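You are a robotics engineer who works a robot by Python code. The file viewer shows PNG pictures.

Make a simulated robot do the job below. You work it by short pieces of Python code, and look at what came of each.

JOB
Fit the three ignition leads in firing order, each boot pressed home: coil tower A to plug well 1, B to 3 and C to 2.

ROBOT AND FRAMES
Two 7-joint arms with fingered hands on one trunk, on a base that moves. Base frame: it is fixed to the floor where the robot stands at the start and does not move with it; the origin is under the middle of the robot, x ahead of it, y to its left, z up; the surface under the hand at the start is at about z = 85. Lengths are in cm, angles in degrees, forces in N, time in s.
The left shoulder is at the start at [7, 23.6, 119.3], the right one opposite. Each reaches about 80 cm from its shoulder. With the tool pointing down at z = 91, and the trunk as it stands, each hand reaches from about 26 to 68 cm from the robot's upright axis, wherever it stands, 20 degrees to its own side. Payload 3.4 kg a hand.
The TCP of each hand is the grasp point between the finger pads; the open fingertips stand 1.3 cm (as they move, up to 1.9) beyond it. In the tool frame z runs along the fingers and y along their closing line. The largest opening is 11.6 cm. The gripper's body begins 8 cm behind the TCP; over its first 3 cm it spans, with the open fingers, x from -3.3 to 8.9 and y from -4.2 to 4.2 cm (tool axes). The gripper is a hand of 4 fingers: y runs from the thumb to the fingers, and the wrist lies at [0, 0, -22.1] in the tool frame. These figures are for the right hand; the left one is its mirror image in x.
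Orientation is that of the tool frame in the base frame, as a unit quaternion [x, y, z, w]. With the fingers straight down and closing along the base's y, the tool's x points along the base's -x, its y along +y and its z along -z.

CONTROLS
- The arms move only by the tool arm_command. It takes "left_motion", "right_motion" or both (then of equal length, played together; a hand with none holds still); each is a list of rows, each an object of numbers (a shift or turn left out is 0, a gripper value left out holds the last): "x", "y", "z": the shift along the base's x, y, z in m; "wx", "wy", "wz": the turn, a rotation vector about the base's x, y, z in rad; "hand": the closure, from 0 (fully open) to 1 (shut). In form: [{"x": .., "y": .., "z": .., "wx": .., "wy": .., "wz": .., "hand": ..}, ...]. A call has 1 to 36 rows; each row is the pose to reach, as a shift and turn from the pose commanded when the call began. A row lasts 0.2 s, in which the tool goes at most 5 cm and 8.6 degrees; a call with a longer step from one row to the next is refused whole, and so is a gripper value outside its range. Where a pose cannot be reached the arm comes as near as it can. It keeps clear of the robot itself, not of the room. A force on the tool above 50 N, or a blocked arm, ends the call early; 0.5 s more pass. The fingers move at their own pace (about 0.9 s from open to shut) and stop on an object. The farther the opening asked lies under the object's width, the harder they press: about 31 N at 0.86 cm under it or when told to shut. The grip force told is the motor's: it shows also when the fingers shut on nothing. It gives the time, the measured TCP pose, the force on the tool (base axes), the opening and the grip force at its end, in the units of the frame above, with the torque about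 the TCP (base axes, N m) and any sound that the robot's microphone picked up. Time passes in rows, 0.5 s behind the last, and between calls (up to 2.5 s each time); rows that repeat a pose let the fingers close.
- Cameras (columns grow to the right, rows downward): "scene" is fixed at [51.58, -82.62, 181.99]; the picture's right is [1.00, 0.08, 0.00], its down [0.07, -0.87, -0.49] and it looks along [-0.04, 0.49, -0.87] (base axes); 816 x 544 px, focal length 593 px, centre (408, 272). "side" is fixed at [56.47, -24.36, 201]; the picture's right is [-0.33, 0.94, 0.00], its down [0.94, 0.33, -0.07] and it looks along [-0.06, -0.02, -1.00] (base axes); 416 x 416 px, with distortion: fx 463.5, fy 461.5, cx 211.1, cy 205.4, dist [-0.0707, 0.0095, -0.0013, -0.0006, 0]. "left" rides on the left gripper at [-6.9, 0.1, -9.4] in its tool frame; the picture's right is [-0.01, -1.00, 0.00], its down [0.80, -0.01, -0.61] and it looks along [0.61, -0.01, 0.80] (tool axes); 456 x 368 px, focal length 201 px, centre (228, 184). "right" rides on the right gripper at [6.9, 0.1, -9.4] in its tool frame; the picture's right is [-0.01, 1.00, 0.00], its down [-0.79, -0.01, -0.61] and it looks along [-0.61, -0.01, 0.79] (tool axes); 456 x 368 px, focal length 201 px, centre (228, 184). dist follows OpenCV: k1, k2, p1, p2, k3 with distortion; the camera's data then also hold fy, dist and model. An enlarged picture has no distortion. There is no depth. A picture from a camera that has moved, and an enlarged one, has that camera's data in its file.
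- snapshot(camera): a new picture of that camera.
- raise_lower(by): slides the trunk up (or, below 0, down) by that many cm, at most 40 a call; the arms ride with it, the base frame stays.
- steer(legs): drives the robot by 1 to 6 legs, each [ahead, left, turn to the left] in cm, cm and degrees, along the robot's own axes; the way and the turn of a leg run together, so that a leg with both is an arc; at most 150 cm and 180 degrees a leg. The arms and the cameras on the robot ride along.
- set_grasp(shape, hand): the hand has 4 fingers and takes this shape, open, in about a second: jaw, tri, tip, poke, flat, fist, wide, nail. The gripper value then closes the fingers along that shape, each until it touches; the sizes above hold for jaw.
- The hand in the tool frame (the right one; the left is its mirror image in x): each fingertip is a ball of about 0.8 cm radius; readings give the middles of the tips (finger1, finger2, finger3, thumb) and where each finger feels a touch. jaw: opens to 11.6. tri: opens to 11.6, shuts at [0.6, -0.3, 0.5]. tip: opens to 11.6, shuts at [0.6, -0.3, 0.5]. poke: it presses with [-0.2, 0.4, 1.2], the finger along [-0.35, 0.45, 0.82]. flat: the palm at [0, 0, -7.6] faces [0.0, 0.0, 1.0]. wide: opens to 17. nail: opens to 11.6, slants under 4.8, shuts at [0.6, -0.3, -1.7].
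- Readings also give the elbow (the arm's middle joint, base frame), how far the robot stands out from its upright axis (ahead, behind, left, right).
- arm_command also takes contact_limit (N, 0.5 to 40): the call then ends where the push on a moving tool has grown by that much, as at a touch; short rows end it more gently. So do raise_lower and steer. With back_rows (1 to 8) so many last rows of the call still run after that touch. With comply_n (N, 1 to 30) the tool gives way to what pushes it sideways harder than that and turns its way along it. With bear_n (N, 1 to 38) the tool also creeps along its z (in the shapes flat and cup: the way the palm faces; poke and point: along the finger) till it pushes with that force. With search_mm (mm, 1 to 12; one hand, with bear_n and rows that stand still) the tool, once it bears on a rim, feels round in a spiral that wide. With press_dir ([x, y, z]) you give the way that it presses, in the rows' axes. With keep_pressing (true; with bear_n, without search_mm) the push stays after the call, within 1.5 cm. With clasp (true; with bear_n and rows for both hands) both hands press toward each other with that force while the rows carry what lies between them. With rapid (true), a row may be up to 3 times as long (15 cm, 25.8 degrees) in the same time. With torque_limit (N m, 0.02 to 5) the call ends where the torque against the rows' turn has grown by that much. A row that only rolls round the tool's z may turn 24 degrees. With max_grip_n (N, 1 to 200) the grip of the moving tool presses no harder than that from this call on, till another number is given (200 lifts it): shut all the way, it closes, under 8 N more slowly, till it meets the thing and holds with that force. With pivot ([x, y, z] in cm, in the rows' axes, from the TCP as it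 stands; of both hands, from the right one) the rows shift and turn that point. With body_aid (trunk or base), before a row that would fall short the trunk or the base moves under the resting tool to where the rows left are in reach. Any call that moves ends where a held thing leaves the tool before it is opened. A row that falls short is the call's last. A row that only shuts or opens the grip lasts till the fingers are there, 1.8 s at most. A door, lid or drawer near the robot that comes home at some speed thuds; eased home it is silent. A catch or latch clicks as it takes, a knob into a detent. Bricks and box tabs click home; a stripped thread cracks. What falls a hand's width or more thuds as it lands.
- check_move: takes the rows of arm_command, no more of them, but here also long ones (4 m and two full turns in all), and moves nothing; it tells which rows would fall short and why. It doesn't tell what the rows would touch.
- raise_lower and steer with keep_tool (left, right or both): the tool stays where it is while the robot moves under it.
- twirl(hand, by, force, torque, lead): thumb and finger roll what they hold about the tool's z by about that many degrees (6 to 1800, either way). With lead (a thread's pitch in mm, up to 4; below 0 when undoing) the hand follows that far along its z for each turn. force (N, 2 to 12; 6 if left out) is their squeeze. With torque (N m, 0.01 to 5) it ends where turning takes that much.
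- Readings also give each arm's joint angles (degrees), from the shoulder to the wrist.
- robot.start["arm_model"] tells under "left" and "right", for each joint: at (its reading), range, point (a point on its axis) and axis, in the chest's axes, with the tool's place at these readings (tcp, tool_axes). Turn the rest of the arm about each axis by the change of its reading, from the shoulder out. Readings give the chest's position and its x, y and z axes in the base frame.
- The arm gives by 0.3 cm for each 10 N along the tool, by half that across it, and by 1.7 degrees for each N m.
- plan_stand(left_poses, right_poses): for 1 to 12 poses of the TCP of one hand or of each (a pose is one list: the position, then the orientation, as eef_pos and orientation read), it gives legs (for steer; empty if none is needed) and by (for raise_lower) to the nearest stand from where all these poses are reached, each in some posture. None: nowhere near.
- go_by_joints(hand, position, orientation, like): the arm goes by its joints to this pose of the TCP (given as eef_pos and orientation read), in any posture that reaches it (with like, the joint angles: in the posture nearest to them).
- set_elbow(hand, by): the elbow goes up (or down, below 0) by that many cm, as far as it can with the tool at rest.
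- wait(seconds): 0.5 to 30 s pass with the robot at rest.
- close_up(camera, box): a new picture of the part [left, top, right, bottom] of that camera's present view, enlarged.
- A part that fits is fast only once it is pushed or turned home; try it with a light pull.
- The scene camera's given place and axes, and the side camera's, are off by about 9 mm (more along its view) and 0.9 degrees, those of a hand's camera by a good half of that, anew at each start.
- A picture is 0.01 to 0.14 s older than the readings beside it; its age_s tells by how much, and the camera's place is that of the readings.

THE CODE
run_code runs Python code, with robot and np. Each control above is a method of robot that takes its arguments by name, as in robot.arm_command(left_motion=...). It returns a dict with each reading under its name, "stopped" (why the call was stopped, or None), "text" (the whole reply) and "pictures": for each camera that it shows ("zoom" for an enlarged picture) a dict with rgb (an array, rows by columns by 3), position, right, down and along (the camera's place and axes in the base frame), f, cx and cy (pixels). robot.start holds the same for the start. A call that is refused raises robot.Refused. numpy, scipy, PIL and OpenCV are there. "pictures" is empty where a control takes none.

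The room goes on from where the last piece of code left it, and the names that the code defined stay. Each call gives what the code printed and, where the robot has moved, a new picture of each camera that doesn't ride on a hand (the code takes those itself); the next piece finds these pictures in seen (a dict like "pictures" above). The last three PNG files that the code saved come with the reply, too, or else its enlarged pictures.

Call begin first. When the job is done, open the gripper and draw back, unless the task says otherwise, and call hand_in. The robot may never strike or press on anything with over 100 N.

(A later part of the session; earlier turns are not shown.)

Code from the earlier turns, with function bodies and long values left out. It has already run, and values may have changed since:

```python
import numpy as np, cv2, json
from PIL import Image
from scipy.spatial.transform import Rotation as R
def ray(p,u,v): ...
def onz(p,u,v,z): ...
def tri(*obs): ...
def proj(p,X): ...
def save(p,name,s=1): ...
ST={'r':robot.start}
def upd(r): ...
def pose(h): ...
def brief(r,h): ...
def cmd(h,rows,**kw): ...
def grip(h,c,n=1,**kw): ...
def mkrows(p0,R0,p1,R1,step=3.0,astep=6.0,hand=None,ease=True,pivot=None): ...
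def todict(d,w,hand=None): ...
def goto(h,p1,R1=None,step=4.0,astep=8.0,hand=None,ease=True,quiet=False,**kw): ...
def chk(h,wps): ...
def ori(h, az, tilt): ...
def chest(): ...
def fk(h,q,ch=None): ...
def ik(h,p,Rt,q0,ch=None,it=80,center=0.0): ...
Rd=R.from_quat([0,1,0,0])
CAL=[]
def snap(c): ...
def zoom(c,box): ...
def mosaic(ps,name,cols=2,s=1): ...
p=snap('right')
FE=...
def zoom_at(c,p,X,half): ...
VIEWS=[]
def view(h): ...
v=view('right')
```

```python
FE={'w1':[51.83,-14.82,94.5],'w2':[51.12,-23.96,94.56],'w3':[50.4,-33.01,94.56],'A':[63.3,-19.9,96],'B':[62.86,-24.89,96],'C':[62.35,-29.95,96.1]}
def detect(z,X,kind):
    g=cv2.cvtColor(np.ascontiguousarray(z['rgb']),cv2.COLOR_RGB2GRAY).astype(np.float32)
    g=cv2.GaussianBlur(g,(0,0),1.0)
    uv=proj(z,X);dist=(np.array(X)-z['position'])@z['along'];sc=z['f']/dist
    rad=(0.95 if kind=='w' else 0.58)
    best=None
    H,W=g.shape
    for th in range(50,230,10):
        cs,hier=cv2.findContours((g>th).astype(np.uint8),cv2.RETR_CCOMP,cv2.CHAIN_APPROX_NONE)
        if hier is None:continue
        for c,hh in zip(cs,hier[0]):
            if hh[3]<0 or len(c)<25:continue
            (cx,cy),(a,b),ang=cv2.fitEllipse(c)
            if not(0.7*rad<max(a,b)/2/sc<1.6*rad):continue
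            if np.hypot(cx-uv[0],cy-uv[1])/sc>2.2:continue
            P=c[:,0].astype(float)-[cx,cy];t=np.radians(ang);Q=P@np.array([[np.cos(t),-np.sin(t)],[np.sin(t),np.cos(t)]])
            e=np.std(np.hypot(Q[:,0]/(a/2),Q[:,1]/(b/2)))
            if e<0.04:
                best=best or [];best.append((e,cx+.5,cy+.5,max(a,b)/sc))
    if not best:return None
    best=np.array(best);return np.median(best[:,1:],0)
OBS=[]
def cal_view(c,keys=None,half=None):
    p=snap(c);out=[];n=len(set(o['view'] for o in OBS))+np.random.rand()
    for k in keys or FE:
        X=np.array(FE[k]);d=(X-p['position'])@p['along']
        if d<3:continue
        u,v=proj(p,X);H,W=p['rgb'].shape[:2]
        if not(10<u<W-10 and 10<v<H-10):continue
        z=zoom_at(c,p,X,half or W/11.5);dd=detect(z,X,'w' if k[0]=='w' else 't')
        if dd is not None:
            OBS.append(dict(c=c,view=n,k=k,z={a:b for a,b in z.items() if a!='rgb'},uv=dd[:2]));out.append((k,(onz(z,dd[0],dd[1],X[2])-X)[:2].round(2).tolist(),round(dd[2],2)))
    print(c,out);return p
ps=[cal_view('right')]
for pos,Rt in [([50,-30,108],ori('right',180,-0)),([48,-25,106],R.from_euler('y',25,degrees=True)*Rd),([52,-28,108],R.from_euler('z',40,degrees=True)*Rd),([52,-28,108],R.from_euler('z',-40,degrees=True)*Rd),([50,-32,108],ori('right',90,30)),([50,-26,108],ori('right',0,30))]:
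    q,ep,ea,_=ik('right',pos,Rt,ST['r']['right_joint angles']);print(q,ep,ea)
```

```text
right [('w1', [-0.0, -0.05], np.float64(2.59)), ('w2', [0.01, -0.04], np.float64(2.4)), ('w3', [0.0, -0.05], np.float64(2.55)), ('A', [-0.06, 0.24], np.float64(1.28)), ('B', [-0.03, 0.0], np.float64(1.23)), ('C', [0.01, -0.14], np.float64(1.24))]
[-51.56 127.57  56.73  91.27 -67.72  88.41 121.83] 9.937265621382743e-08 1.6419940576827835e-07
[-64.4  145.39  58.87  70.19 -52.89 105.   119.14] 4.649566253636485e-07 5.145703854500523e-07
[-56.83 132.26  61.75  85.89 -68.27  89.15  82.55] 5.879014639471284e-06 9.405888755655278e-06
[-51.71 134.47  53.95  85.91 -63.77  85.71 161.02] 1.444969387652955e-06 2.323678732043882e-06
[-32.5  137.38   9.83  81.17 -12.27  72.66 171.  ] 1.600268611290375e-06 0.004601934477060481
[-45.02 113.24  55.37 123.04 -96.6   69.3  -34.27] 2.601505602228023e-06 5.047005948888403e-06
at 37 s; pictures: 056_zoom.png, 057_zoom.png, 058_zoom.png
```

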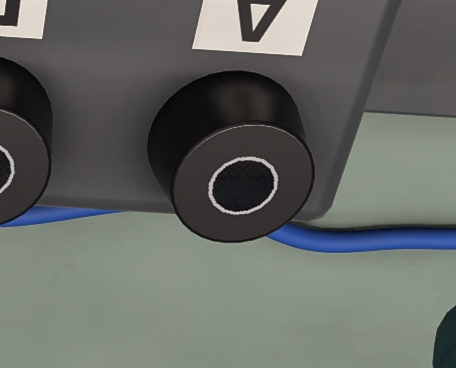

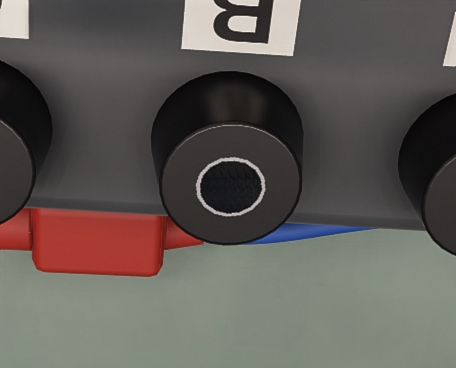

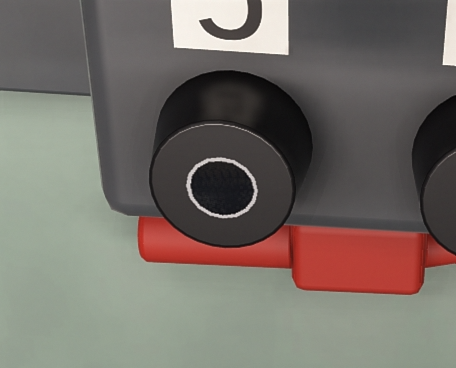

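```python
ps=[]
for pos,Rt in [([52,-28,108],R.from_euler('z',35,degrees=True)*Rd),([52,-25,108],R.from_euler('z',-35,degrees=True)*Rd),([50,-25,106],R.from_euler('y',22,degrees=True)*Rd),([52,-25,112],R.from_euler('y',-20,degrees=True)*Rd),([50,-32,110],R.from_euler('x',25,degrees=True)*Rd),([46,-26,118],Rd)]:
    goto('right',pos,Rt);ps.append(cal_view('right'))
mosaic(ps,'a.png',3)
```

```text
t=38.5 right pos [ 52.02 -28.18 108.18] q [-0.3, 0.954, 0.001, 0.002] F [-0.4, -1.3, 0.4] T [0.01, 0.03, 0.02] w 11.52 gf 0.1 stop: None
   err [ 0.02 -0.18  0.18] 0.3 deg joints [-53.9, 133.0, 58.3, 86.1, -66.2, 87.8, 87.1]
right [('A', [-0.1, 0.16], np.float64(1.21)), ('B', [-0.06, -0.07], np.float64(1.22)), ('C', [-0.03, -0.25], np.float64(1.27))]
t=41.8 right pos [ 51.85 -24.84 107.95] q [0.3, 0.954, 0.0, -0.002] F [-0.8, 0.4, 0.1] T [0.01, 0.01, 0.02] w 11.52 gf 0.0 stop: None
   err [-0.15  0.16 -0.05] 0.2 deg joints [-49.3, 139.3, 50.9, 87.0, -59.6, 83.0, 158.8]
right [('w1', [0.32, 0.07], np.float64(2.47)), ('w2', [0.27, 0.18], np.float64(2.0)), ('w3', [0.3, 0.22], np.float64(2.01)), ('A', [0.11, 0.36], np.float64(1.33)), ('B', [0.13, 0.17], np.float64(1.24)), ('C', [0.15, 0.09], np.float64(1.2))]
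t=44.4 right pos [ 49.95 -25.22 105.91] q [0.002, 0.981, 0.003, -0.192] F [-0.1, 0.3, 0.2] T [0.0, -0.01, 0.04] w 11.52 gf 0.0 stop: None
   err [-0.05 -0.22 -0.09] 0.4 deg joints [-65.2, 146.8, 60.2, 66.4, -54.7, 104.2, 117.6]
right [('w2', [0.19, -0.04], np.float64(1.91)), ('A', [0.1, 0.21], np.float64(1.23)), ('B', [0.13, -0.02], np.float64(1.22)), ('C', [0.15, -0.15], np.float64(1.22))]
t=46.6 right pos [ 52.12 -24.76 112.03] q [-0.001, 0.984, -0.001, 0.177] F [-0.2, -0.1, -0.7] T [0.03, -0.02, -0.03] w 11.52 gf 0.0 stop: None
   err [0.12 0.24 0.03] 0.4 deg joints [-43.4, 126.4, 57.6, 105.6, -78.0, 75.9, 136.0]
right [('w1', [0.04, -0.14], np.float64(2.45)), ('w2', [0.03, -0.03], np.float64(2.2)), ('w3', [0.05, 0.03], np.float64(2.47)), ('A', [-0.15, 0.19], np.float64(1.23)), ('B', [-0.11, 0.02], np.float64(1.21)), ('C', [-0.09, -0.07], np.float64(1.22))]
t=49.2 right pos [ 49.88 -32.22 109.89] q [0.001, 0.976, 0.216, 0.0] F [-1.0, 0.9, 0.1] T [-0.04, -0.02, 0.0] w 11.52 gf 0.0 stop: None
   err [-0.12 -0.22 -0.11] 0.1 deg joints [-49.1, 118.7, 52.9, 81.9, -47.9, 86.1, 104.6]
right [('w1', [0.26, 0.16], np.float64(2.11)), ('w2', [0.25, 0.11], np.float64(2.02)), ('w3', [0.26, 0.03], np.float64(2.0)), ('A', [0.27, 0.51], np.float64(1.21)), ('B', [0.31, 0.24], np.float64(1.2)), ('C', [0.32, 0.02], np.float64(1.22))]
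t=50.7 right pos [ 46.04 -25.98 118.06] q [0.003, 1.0, 0.001, -0.003] F [-0.3, 0.3, -0.4] T [0.0, 0.03, 0.03] w 11.52 gf 0.0 stop: None
   err [0.04 0.02 0.06] 0.5 deg joints [-33.8, 134.4, 52.1, 92.5, -53.8, 95.9, 126.0]
right [('w1', [0.15, 0.05], np.float64(2.08)), ('w2', [0.14, 0.12], np.float64(1.94)), ('w3', [0.16, 0.13], np.float64(2.02)), ('A', [-0.01, 0.37], np.float64(1.22)), ('B', [0.03, 0.17], np.float64(1.2)), ('C', [0.06, 0.06], np.float64(1.2))]
at 51 s; pictures: scene, side, a.png
```

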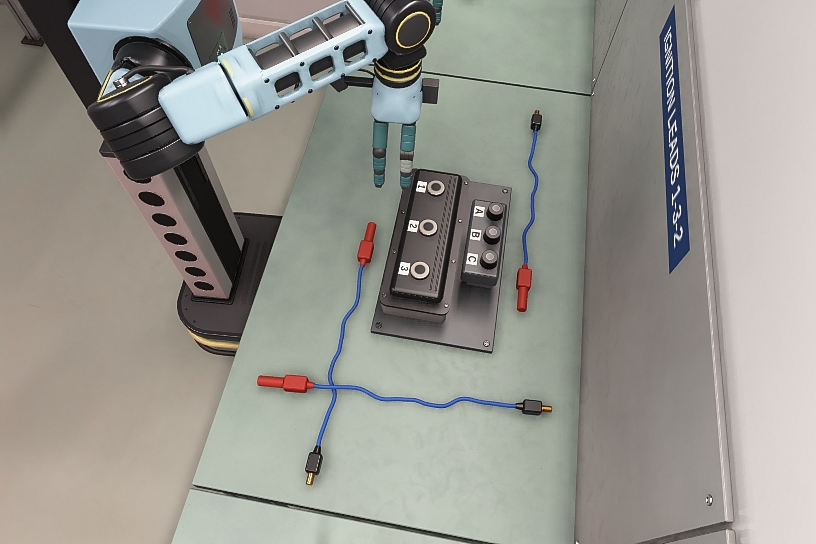

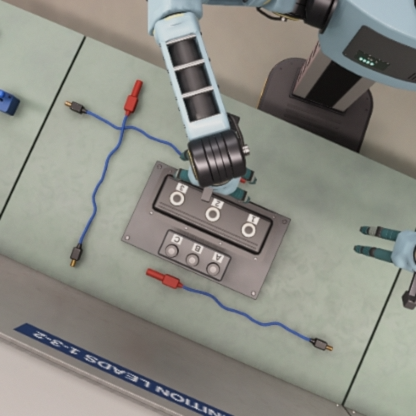

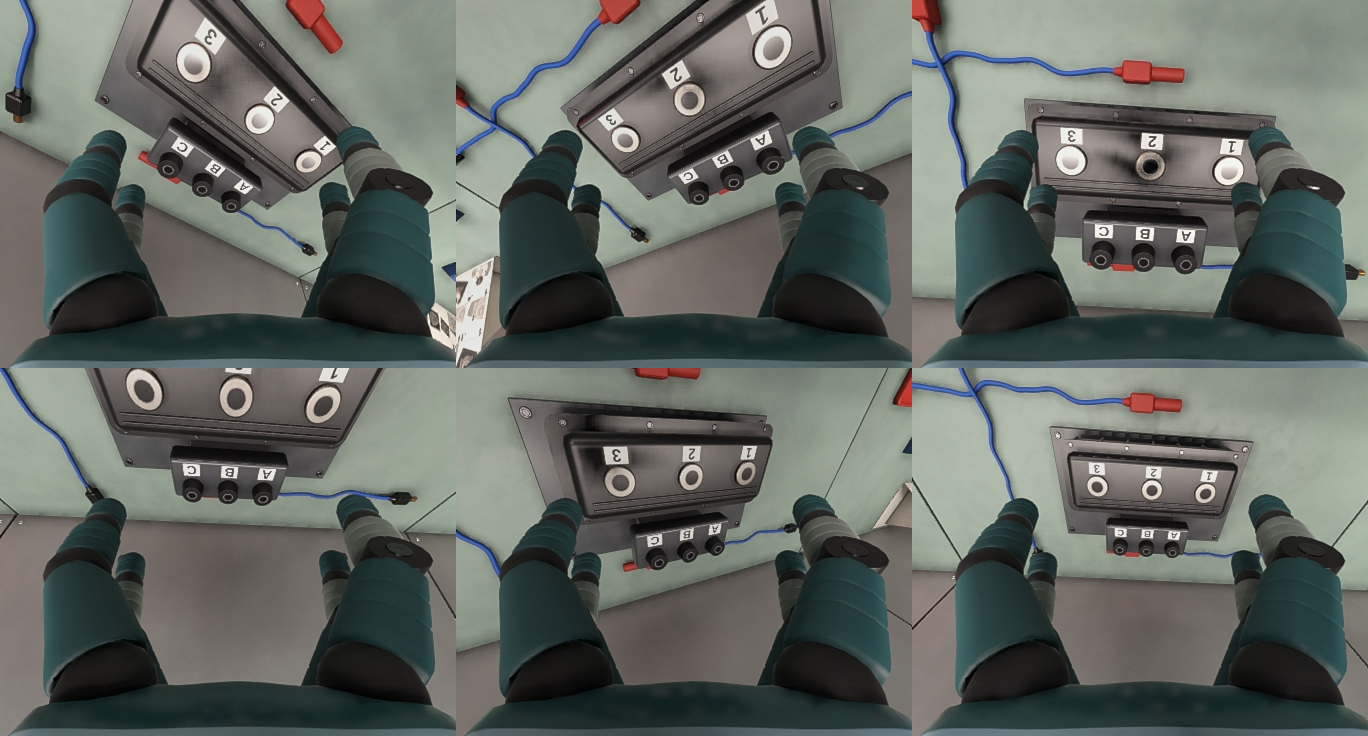

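```python
goto('right',[34,-45,118],Rd)
cal_view('right');cal_view('scene');cal_view('side');cal_view('left')
from scipy.optimize import least_squares
CAMS=['right','left','scene','side']
COR={c:np.zeros(6) for c in CAMS}
def fix(p,c,cor=None):
    x=COR[c] if cor is None else cor
    M=np.c_[p['right'],p['down'],p['along']];M2=M@R.from_rotvec(np.radians(x[3:])).as_matrix()
    q=dict(p);q['position']=np.array(p['position'])+M@x[:3];q['right'],q['down'],q['along']=M2.T
    return q
def solve():
    keys=list(FE);views=sorted(set(o['view'] for o in OBS if o['c'] in('left','right')))
    def un(x):return {c:x[6*i:6*i+6] for i,c in enumerate(CAMS)},{k:x[24+3*i:27+3*i] for i,k in enumerate(keys)},{v:x[24+3*len(keys)+6*i:][:6] for i,v in enumerate(views)}
    def res(x,raw=False):
        C,P,V=un(x);e=[]
        for o in OBS:
            z=fix(o['z'],o['c'],C[o['c']]+V.get(o['view'],0));d=(P[o['k']]-z['position'])@z['along']
            e+=list((proj(z,P[o['k']])-o['uv'])*d/z['f']/(0.02 if o['c'] in('left','right') else 0.03))
        if raw:return np.array(e)
        for c in CAMS:
            s=np.array([.3,.3,.3,.3,.3,.3]) if c in('left','right') else np.array([.6,.6,1.2,.6,.6,.6])
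            e+=list(C[c]/s)
        for v in views:e+=list(V[v]/np.array([.04,.04,.04,.1,.1,.1]))
        return np.array(e)
    x0=np.r_[np.concatenate([COR[c] for c in CAMS]),np.concatenate([FE[k] for k in keys]),np.zeros(6*len(views))]
    s=least_squares(res,x0,loss='soft_l1');C,P,V=un(s.x)
    cov=np.linalg.inv(s.jac.T@s.jac);sd=np.sqrt(np.diag(cov))
    for i,c in enumerate(CAMS):COR[c]=C[c].copy();print(c,C[c],'sd',sd[6*i:6*i+6])
    for i,k in enumerate(keys):FE[k]=P[k].copy();print(k,P[k],sd[24+3*i:27+3*i])
    print('rms',np.std(res(s.x,True)),'view errs',np.std(np.array(list(V.values())),0))
solve()
```

```text
t=53.1 right pos [ 34.12 -45.02 117.86] q [-0.003, 1.0, 0.0, -0.001] F [0.0, 0.0, 1.3] T [0.0, 0.0, 0.01] w 11.52 gf 0.0 stop: None
   err [ 0.12 -0.02 -0.14] 0.4 deg joints [22.0, 101.8, 8.2, 104.3, -70.1, 115.9, 107.0]
right [('w3', [-0.06, -0.03], np.float64(1.95)), ('B', [-0.19, 0.05], np.float64(1.25)), ('C', [-0.19, -0.11], np.float64(1.21))]
scene [('w1', [-0.8, -0.68], np.float64(1.85)), ('w2', [-0.9, -0.39], np.float64(1.85)), ('w3', [-1.0, -0.14], np.float64(1.86)), ('A', [-1.36, -0.51], np.float64(1.16)), ('B', [-1.38, -0.54], np.float64(1.14)), ('C', [-1.35, -0.57], np.float64(1.17))]
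side [('w1', [0.5, -1.86], np.float64(1.95)), ('w2', [0.49, -1.7], np.float64(1.94)), ('w3', [0.48, -1.65], np.float64(1.95))]
left [('w1', [0.11, -0.12], np.float64(2.65))]
right [-0.29  0.12  0.23 -0.17 -0.12  0.15] sd [0.1  0.08 0.1  0.15 0.15 0.17]
left [ 0.16 -0.08 -0.22  0.09  0.17  0.01] sd [0.29 0.23 0.32 0.29 0.32 0.28]
scene [ 0.34  0.32 -2.2   0.01  0.55 -1.09] sd [0.48 0.44 0.43 0.25 0.27 0.22]
side [ 0.24  0.08 -0.21 -0.15  0.58 -0.03] sd [0.63 0.54 0.4  0.29 0.34 0.2 ]
w1 [ 52.23 -15.28  94.58] [0.07 0.1  0.13]
w2 [ 51.51 -24.28  94.55] [0.07 0.09 0.12]
w3 [ 50.78 -33.29  94.52] [0.07 0.09 0.11]
A [ 63.41 -20.07  96.16] [0.08 0.09 0.13]
B [ 63.   -25.21  96.16] [0.08 0.09 0.13]
C [ 62.59 -30.36  96.14] [0.08 0.09 0.13]
rms 0.3288576515641435 view errs [0.02 0.02 0.04 0.08 0.07 0.02]
at 53 s; pictures: scene, side, 128_zoom.png, 129_zoom.png, 131_zoom.png
```

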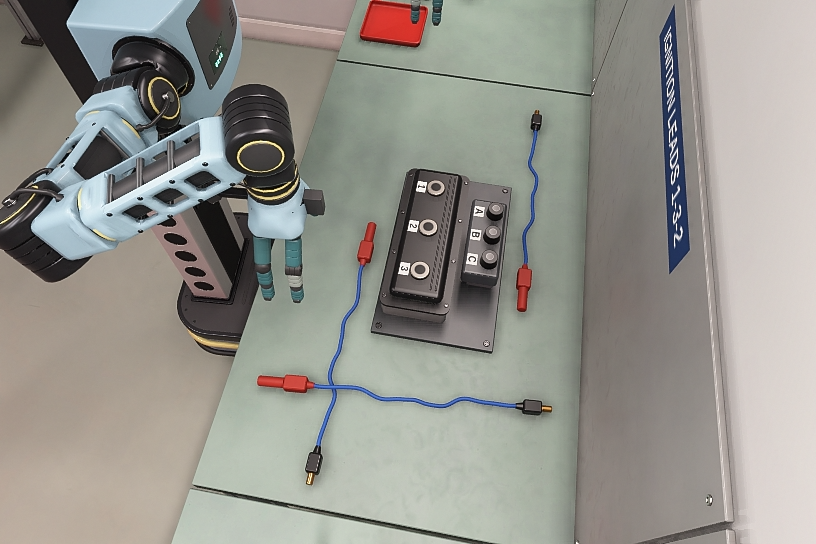

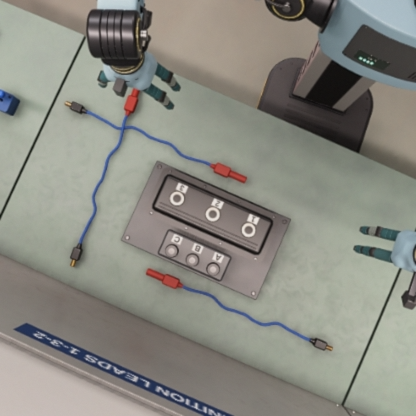

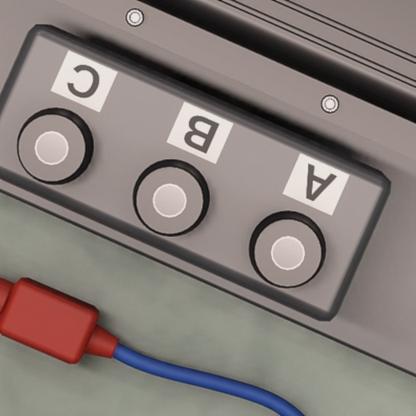

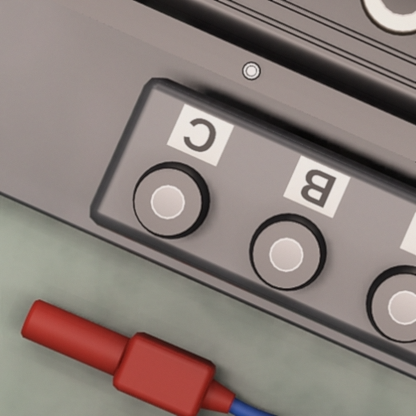

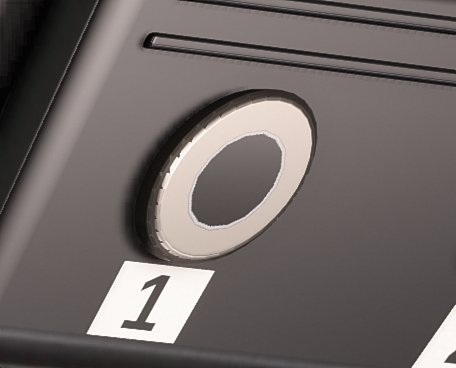

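```python
def fsnap(c): return fix(snap(c),c)
def fzoom(c,X,half,p=None):
    p=p or fsnap(c)
    return fix(zoom_at(c,p,X,half),c)
S=fsnap('scene');D=fsnap('side')
BT={}
for n,a,b in [('red2',(296,383),(132,103)),('blk2',(533,407),(77,253)),('blk1',(314,462),(77,107)),('blk3',(536,121),(320,344)),('red1',(366,251),(223,170)),('red3',(524,277),(173,282))]:
    print(n,*tri((S,*a),(D,*b)));BT[n]=tri((S,*a),(D,*b))[0]
r=goto('right',[36,-50,102],Rd)
p=fsnap('right');za=[fzoom('right',BT[k]-np.array([1,0,0]),55,p) for k in ['red2','blk1']]
r=goto('right',[28,-60,98],Rd)
p=fsnap('right');zb=[fzoom('right',BT[k]-np.array([1,0,0]),55,p) for k in ['red2','blk1']]
mosaic(za+zb,'a.png',2,1.5);save(p,'b.png',2)
```

```text
red2 [ 31.41 -52.9   86.2 ] [0.2, 0.2]
blk2 [ 71.63 -52.92  86.11] [0.22, 0.22]
blk1 [ 36.92 -65.59  86.68] [0.08, 0.08]
blk3 [72.78 11.25 86.71] [0.01, 0.01]
red1 [ 39.88 -25.56  86.14] [0.1, 0.1]
red3 [ 70.28 -28.01  86.06] [0.04, 0.04]
t=55.0 right pos [ 35.82 -50.03 102.1 ] q [-0.003, 1.0, 0.001, 0.002] F [-0.4, 0.2, 0.1] T [0.02, -0.02, 0.0] w 11.52 gf 0.1 stop: None
   err [-0.18 -0.03  0.1 ] 0.4 deg joints [33.9, 108.2, -35.9, 106.7, -75.8, 84.8, 95.2]
t=56.5 right pos [ 28.03 -59.92  98.04] q [0.0, 1.0, 0.002, 0.002] F [-1.0, -0.4, -0.3] T [-0.02, 0.0, 0.02] w 11.52 gf 0.0 stop: None
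   err [0.03 0.08 0.04] 0.3 deg joints [38.9, 120.1, -59.6, 99.3, -68.6, 70.9, 72.4]
at 56 s; pictures: scene, side, a.png, b.png
```

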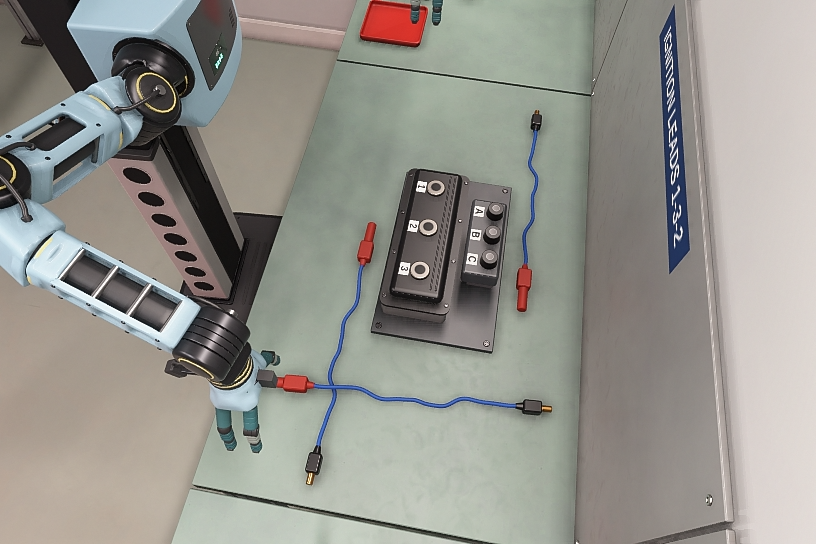

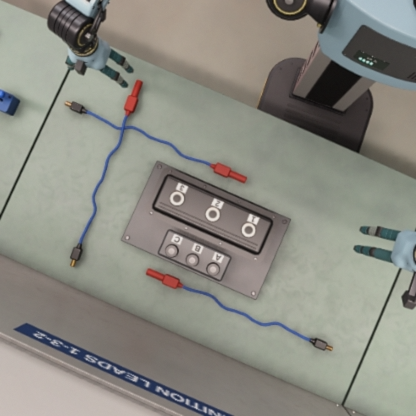

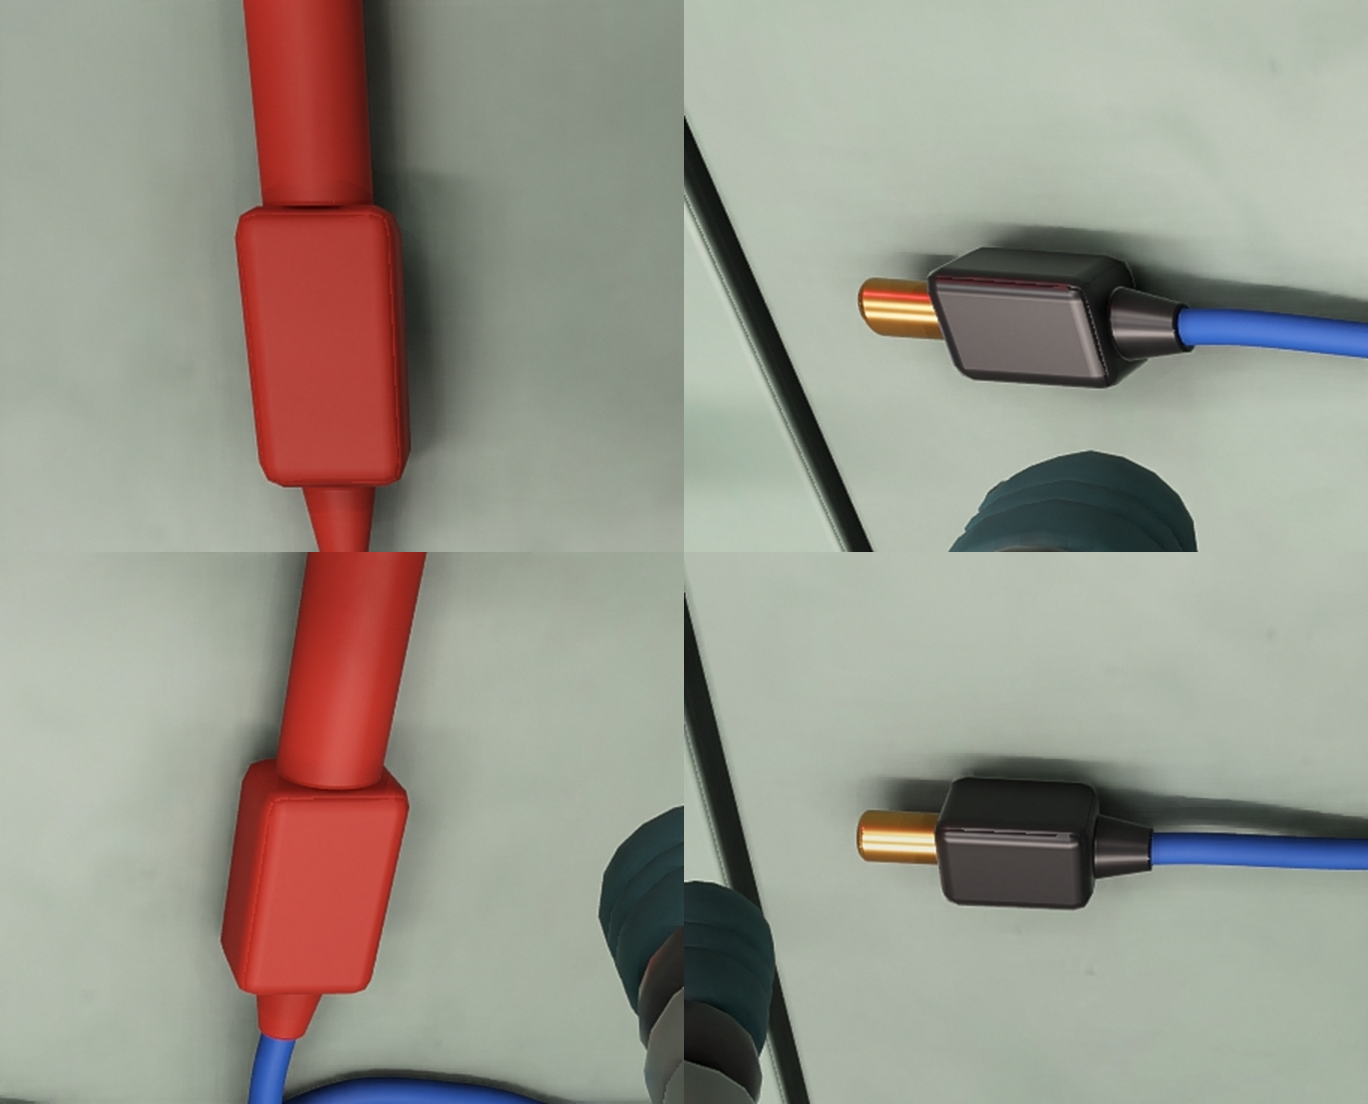

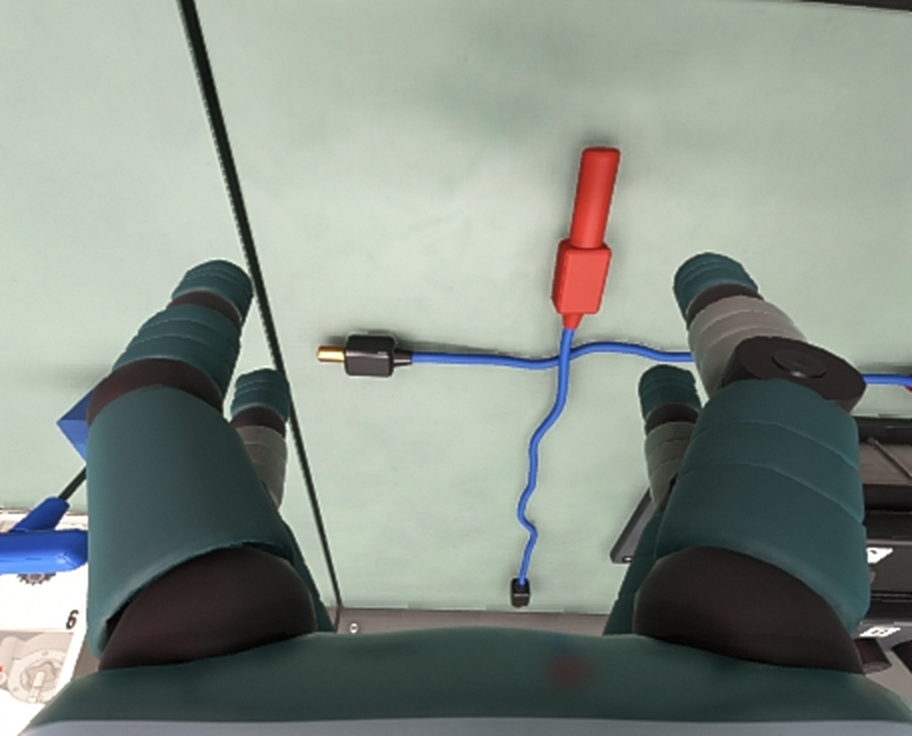

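```python
k=1/1.5
def A_(i,u,v): return (za[i],(u-684*i)*k,v*k)
def B_(i,u,v): return (zb[i],(u-684*i)*k,(v-552)*k)
pts={}
for n,a,b in [('r_tl',A_(0,252,226),B_(0,273,810)),('r_tr',A_(0,379,224),B_(0,396,808)),('r_bl',A_(0,274,466),B_(0,255,978)),('r_br',A_(0,390,464),B_(0,364,977)),
 ('b_pin',A_(1,862,305),B_(1,860,836)),('b_cone',A_(1,1183,327),B_(1,1150,849)),('b_c1',A_(1,945,293),B_(1,948,843)),('b_c2',A_(1,1070,298),B_(1,1078,846)),('b_c3',A_(1,968,366),B_(1,952,895)),('b_c4',A_(1,1092,374),B_(1,1078,898))]:
    pts[n],e=tri(a,b);print(n,pts[n],e)
zz=[fzoom('right',BT['red2']-[2,0,0],75),fzoom('side',BT['red2']-[2,0,0],35),fzoom('side',BT['blk1'],35),fzoom('scene',BT['blk2'],68)]
mosaic(zz,'a.png',2,1)
```

```text
r_tl [ 29.77 -54.31  86.7 ] [0.07, 0.07]
r_tr [ 29.74 -52.26  86.81] [0.05, 0.05]
r_bl [ 33.06 -54.25  86.85] [0.04, 0.04]
r_br [ 33.04 -52.23  86.88] [0.03, 0.03]
b_pin [ 36.49 -69.36  86.11] [0.05, 0.05]
b_cone [ 37.05 -63.33  85.89] [0.01, 0.01]
b_c1 [ 36.13 -67.25  86.79] [0.03, 0.03]
b_c2 [ 36.08 -64.61  87.13] [0.05, 0.05]
b_c3 [ 37.55 -67.45  86.71] [0.02, 0.02]
b_c4 [ 37.58 -64.83  86.94] [0.07, 0.07]
at 56 s; pictures: a.png
```

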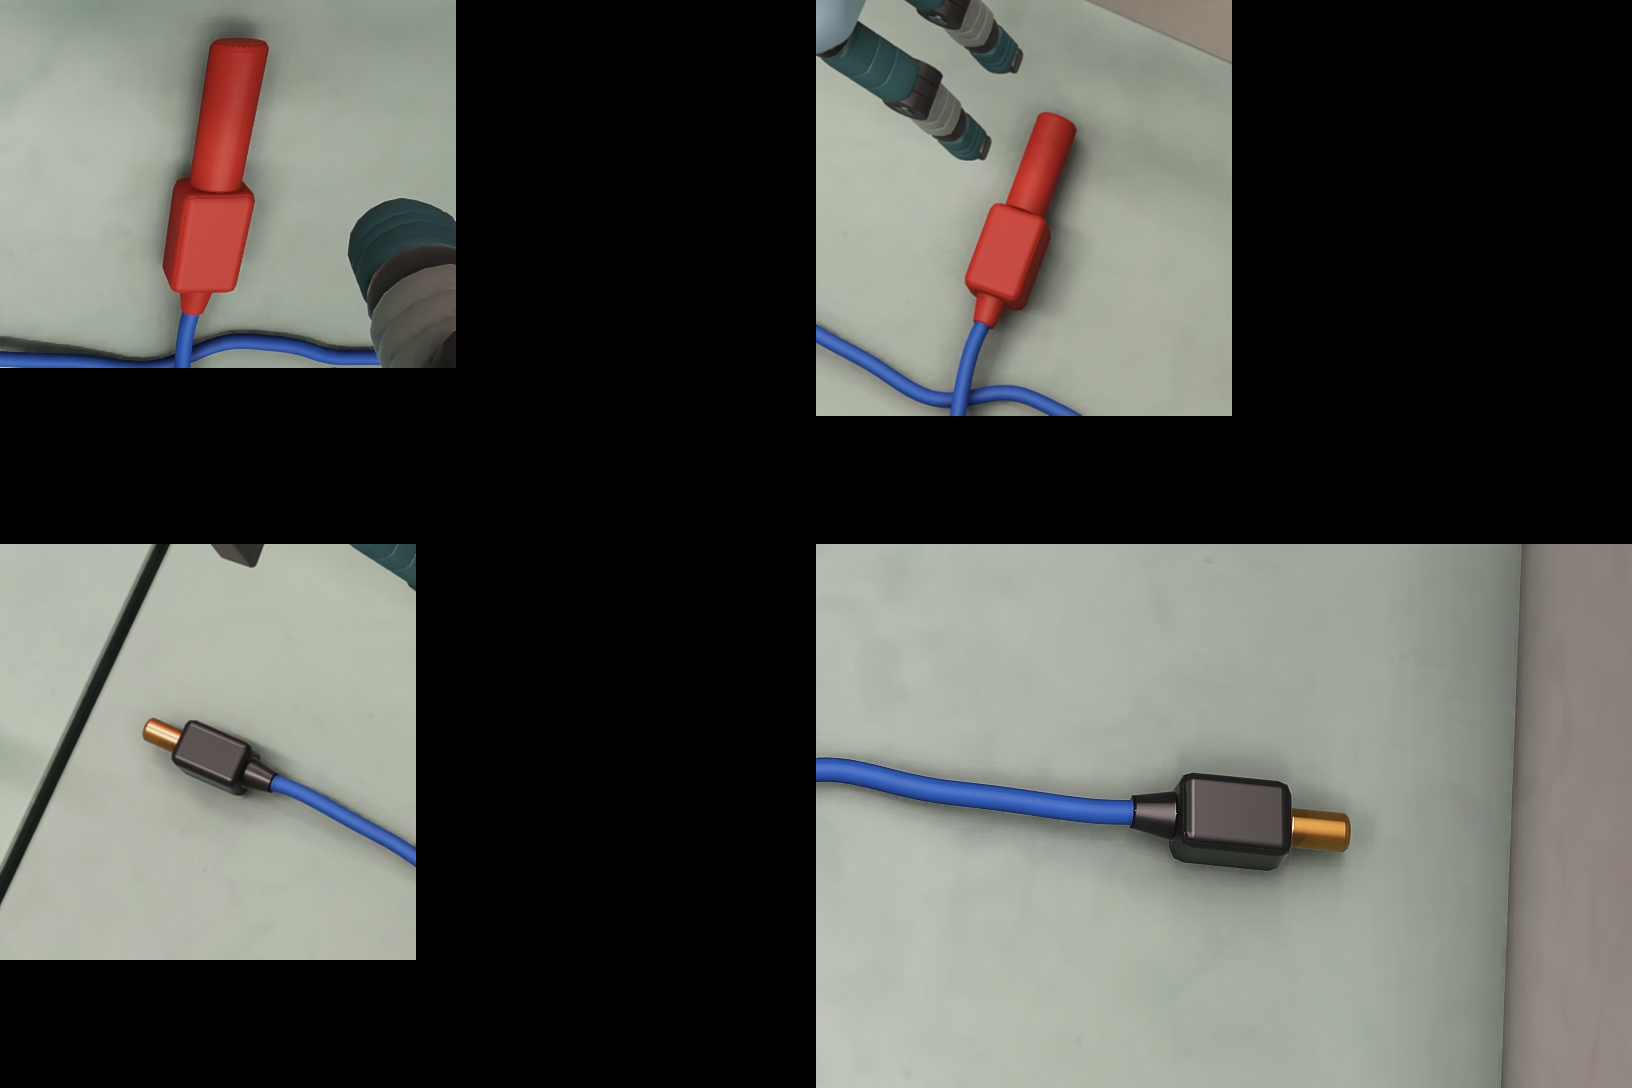

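```python
DIM={'red':np.array([1.25,1.0,1.85,0.8,4.5,0.6,0.4,1.2]),'blk':np.array([1.0,1.0,1.5,0.5,1.8,0.6,0.4,1.2])}
def sdf(P,d):
    hx,hy,hz,rs,ls,r1,r2,lc=d;rr=0.25
    q=np.abs(P)-(np.array([hx,hy,hz])-rr)
    b=np.linalg.norm(np.maximum(q,0),axis=-1)+np.minimum(q.max(-1),0)-rr
    rho=np.hypot(P[...,0],P[...,1]);z=P[...,2];e=0.12
    a=np.stack([rho-rs+e,np.abs(z-(hz+ls)/2)-(hz+ls)/2+e],-1)
    c=np.linalg.norm(np.maximum(a,0),axis=-1)+np.minimum(a.max(-1),0)-e
    rc=r1+(r2-r1)*np.clip((-z-hz)/lc,0,1)
    a=np.stack([rho-rc,np.abs(z+(hz+lc)/2)-(hz+lc)/2],-1)
    k=np.linalg.norm(np.maximum(a,0),axis=-1)+np.minimum(a.max(-1),0)
    return np.minimum(np.minimum(b,c),k)
def rays(p,uv):
    uv=np.asarray(uv,float)
    d=np.outer((uv[:,0]-p['cx'])/p['f'],p['right'])+np.outer((uv[:,1]-p['cy'])/p.get('fy',p['f']),p['down'])+p['along']
    return d/np.linalg.norm(d,axis=1)[:,None]
def minsdf(o,D_,c,Rm,d):
    ol=(o-c)@Rm;Dl=D_@Rm
    t0=-(Dl@ol)+Dl[:,2]*1.5
    ts=t0[:,None]+np.linspace(-6,6,41)[None]
    s=sdf(ol+Dl[:,None]*ts[...,None],d);tb=ts[np.arange(len(ts)),s.argmin(1)]
    ts=tb[:,None]+np.linspace(-.3,.3,21)[None]
    return sdf(ol+Dl[:,None]*ts[...,None],d).min(1)
def masks(p):
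    im=cv2.GaussianBlur(np.ascontiguousarray(p['rgb']),(0,0),0.8).astype(float);r,g,b=im[...,0],im[...,1],im[...,2]
    red=(r>1.55*g)&(r>1.5*b)&(r>55)&(g<1.35*b+8)
    brass=(r>1.15*g)&(g>1.35*b)&(r>70)
    blue=(b>1.4*r)&(b>1.25*g)&(b>50)
    teal=(g>1.3*r)&(b>1.3*r)&~blue
    table=(g>r*1.0)&(g>b*1.0)&(g>85)&~teal
    return dict(red=red,brass=brass,blue=blue,teal=teal,table=table,v=im.max(-1))
def outline(p,kind,X,n=160):
    m=masks(p)
    M=m['red'] if kind=='red' else (((m['v']<80)|(m['brass'])|((p['rgb'][...,0].astype(int)>p['rgb'][...,1].astype(int)+2)&(m['v']<170)))&~m['blue']&~m['teal'])
    M=cv2.morphologyEx(M.astype(np.uint8),cv2.MORPH_CLOSE,np.ones((3,3)))
    cs,_=cv2.findContours(M,cv2.RETR_EXTERNAL,cv2.CHAIN_APPROX_NONE);uv=proj(p,X)
    cs=[c for c in cs if len(c)>60];c=max(cs,key=lambda c:cv2.pointPolygonTest(c,(float(uv[0]),float(uv[1])),True))[:,0]
    H,W=M.shape;bad=cv2.dilate(m['teal'].astype(np.uint8),np.ones((9,9)))
    c=c[(c[:,0]>1)&(c[:,0]<W-2)&(c[:,1]>1)&(c[:,1]<H-2)];c=c[bad[c[:,1],c[:,0]]==0]
    return c[::max(1,len(c)//n)]+0.5
def frame_flat(az):
    a=np.array([np.cos(np.radians(az)),np.sin(np.radians(az)),0]);y=np.array([0,0,1.]);return np.c_[np.cross(y,a),y,a]
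def fit(obs,kind,c0,R0,dims=False,sp=1.0,sr=15.,shift=False):
    RD=[(p['position'],rays(p,uv),0.5*np.linalg.norm(p['position']-c0)/p['f'],p) for p,uv in obs]
    n=len(obs)
    def un(x): return c0+x[:3],R0@R.from_rotvec(x[3:6]).as_matrix(),DIM[kind]+(x[6:14] if dims else 0)
    def res(x):
        c,Rm,d=un(x);e=[]
        for i,(o,D_,off,p) in enumerate(RD):
            sh=x[14+2*i]*p['right']+x[15+2*i]*p['down'] if shift else 0
            e.append((minsdf(o+sh,D_,c,Rm,d)+off)/0.03)
        e+= [x[:3]/sp,np.degrees(x[3:6])/sr,x[6:14]/0.3,x[14:]/np.array([[0.3,0.3] if np.linalg.norm(o-c0)>60 else [0.02,0.02] for o,_,_,_ in RD]).ravel()]
        return np.concatenate(e)
    x=np.zeros(14+2*n)
    for fs in (10,1.5): x=least_squares(res,x,loss='cauchy',f_scale=fs,diff_step=None,x_scale=0.1,max_nfev=40).x
    e=res(x)[:-(14+2*n)];print('  fit: med |e| %.3f cm, inliers %.2f'%(np.median(np.abs(e))*.03,np.mean(np.abs(e)<2)),x[14:] if shift else '')
    return un(x)
def draw(p,kind,c,Rm,uv=None,d=None):
    im=np.ascontiguousarray(p['rgb']).copy();hx,hy,hz,rs,ls,r1,r2,lc=DIM[kind] if d is None else d
    def L(P):
        Q=np.array([proj(p,c+Rm@np.array(x)) for x in P])-0.5;cv2.polylines(im,[(Q*16).astype(np.int32)],False,(255,255,0),1,cv2.LINE_AA,4)
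    for z in(-hz,hz):L([[hx,hy,z],[-hx,hy,z],[-hx,-hy,z],[hx,-hy,z],[hx,hy,z]])
    for a in(-1,1):
        for b in(-1,1):L([[a*hx,b*hy,-hz],[a*hx,b*hy,hz]])
    t=np.linspace(0,2*np.pi,25)
    for r_,z in((rs,hz),(rs,hz+ls),(r2,-hz-lc)):L(np.c_[r_*np.cos(t),r_*np.sin(t),z+0*t])
    if uv is not None:
        for u,v in uv:im[int(v),int(u)]=(0,255,255)
    return im
ob=[(p,outline(p,'red',BT['red2'])) for p in (za[0],zb[0],zz[0],zz[1])]
c,Rm,d=fit(ob,'red',np.array([31.4,-53.3,85.9]),frame_flat(180),dims=True,shift=True);print(c,Rm,d);ims=[draw(p,'red',c,Rm,uv,d) for p,uv in ob];dr=d
ob=[(p,outline(p,'blk',BT['blk1'])) for p in (za[1],zb[1],zz[2])]
c,Rm,d=fit(ob,'blk',np.array([36.8,-66,85.9]),frame_flat(-95),dims=True,shift=True);print(c,Rm,d);ims+=[draw(p,'blk',c,Rm,uv,d) for p,uv in ob];db=d
mosaic(ims,'a.png',4)
```

```text
fit: med |e| 0.009 cm, inliers 0.99 [-0.09 -0.1   0.01  0.    0.    0.   -0.22 -0.25]
[ 31.37 -53.34  86.13] [[ 0.   -0.02 -1.  ]
 [-1.   -0.02 -0.  ]
 [-0.02  1.   -0.02]] [1.24 1.04 1.92 0.89 4.51 0.72 0.46 1.25]
  fit: med |e| 0.034 cm, inliers 0.64 [-0.34  0.    0.    0.34 -0.2  -0.46]
[ 36.61 -65.91  86.42] [[ 1.    0.03 -0.06]
 [-0.06  0.1  -0.99]
 [-0.02  0.99  0.1 ]] [1.   1.29 1.51 0.58 1.72 0.73 0.1  5.71]
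at 56 s; pictures: a.png
```

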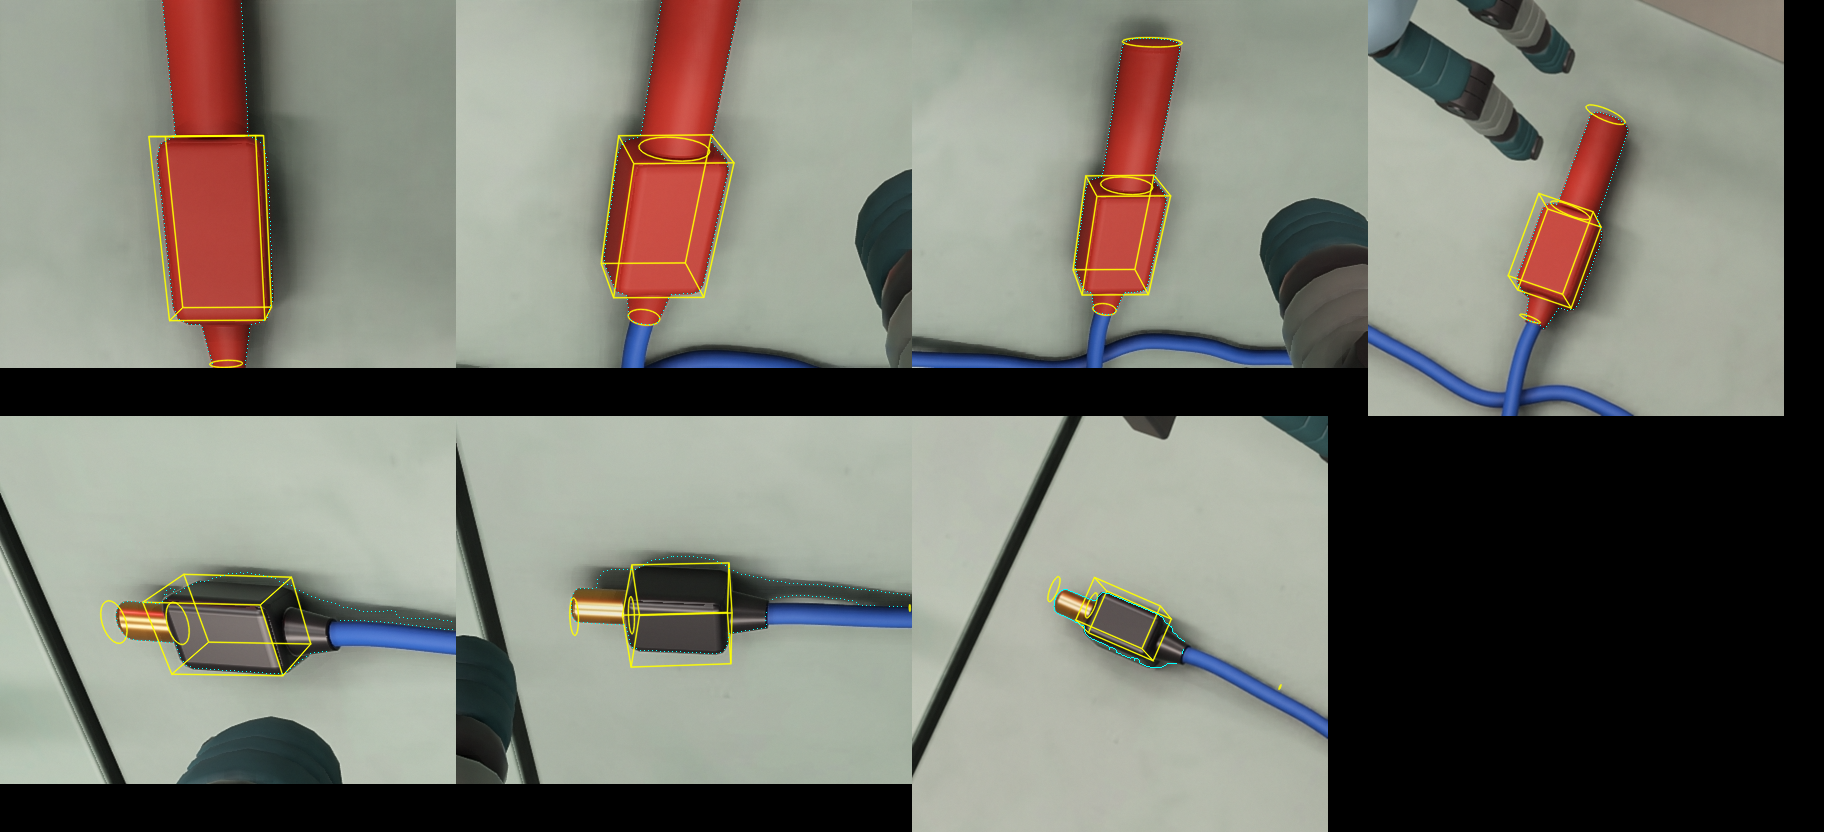

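```python
DIM['red']=np.array([1.21,1.01,1.9,0.86,4.5,0.7,0.44,1.22])
R0p=fix(robot.start['pictures']['right'],'right')
print('edge',onz(R0p,0,11,85),onz(R0p,228,32,85),onz(R0p,455,50,85))
print('edge scene',onz(S,337,60,85),onz(S,193,486,85),'wall',onz(S,592,95,85),onz(S,575,543,85))
print('base front',onz(R0p,325,35,20))
print('plate',[onz(S,*u,85.8) for u in [(371,331),(493,351),(511,187),(406,172)]])
print('cover',[onz(S,*u,94.3) for u in [(392,293),(440,299),(460,176),(418,171)]])
print('coil',[onz(S,*u,94.3) for u in [(464,276),(498,279),(504,204),(473,201)]])
goto('right',[14,-60,100],Rd);goto('right',[10,-58,88],Rd)
p=fsnap('right');save(p,'a.png',2)
```

```text
edge [ 17.21 -77.46  85.  ] [ 20.41 -39.32  85.  ] [23.5   2.59 85.  ]
edge scene [26.03 27.07 85.  ] [ 18.43 -70.82  85.  ] wall [86.14 22.49 85.  ] [ 78.36 -73.16  85.  ]
base front [22.36  3.32 20.  ]
plate [array([ 43.03, -41.89,  85.8 ]), array([ 64.93, -43.45,  85.8 ]), array([67.67, -6.82, 85.8 ]), array([45.71, -5.32, 85.8 ])]
cover [array([ 46.46, -38.23,  94.3 ]), array([ 54.64, -38.51,  94.3 ]), array([ 56.58, -11.96,  94.3 ]), array([ 48.52, -11.65,  94.3 ])]
coil [array([ 58.45, -33.64,  94.3 ]), array([ 64.31, -33.61,  94.3 ]), array([ 65.06, -17.6 ,  94.3 ]), array([ 59.3 , -17.55,  94.3 ])]
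t=58.2 right pos [ 14.15 -60.07 100.01] q [0.0, 1.0, -0.004, -0.001] F [-0.1, -0.2, -0.4] T [0.01, 0.0, 0.0] w 11.52 gf 0.0 stop: None
   err [ 0.15 -0.07  0.01] 0.5 deg joints [49.6, 144.2, -77.9, 112.8, -64.5, 66.3, 56.9]
t=59.8 right pos [  9.84 -57.89  88.11] q [0.0, 1.0, 0.0, -0.002] F [-0.3, 0.3, -0.8] T [0.01, 0.04, -0.04] w 11.52 gf 0.1 stop: None
   err [-0.16  0.11  0.11] 0.2 deg joints [51.1, 138.8, -99.8, 116.1, -75.3, 46.2, 58.8]
at 60 s; pictures: scene, side, a.png
```

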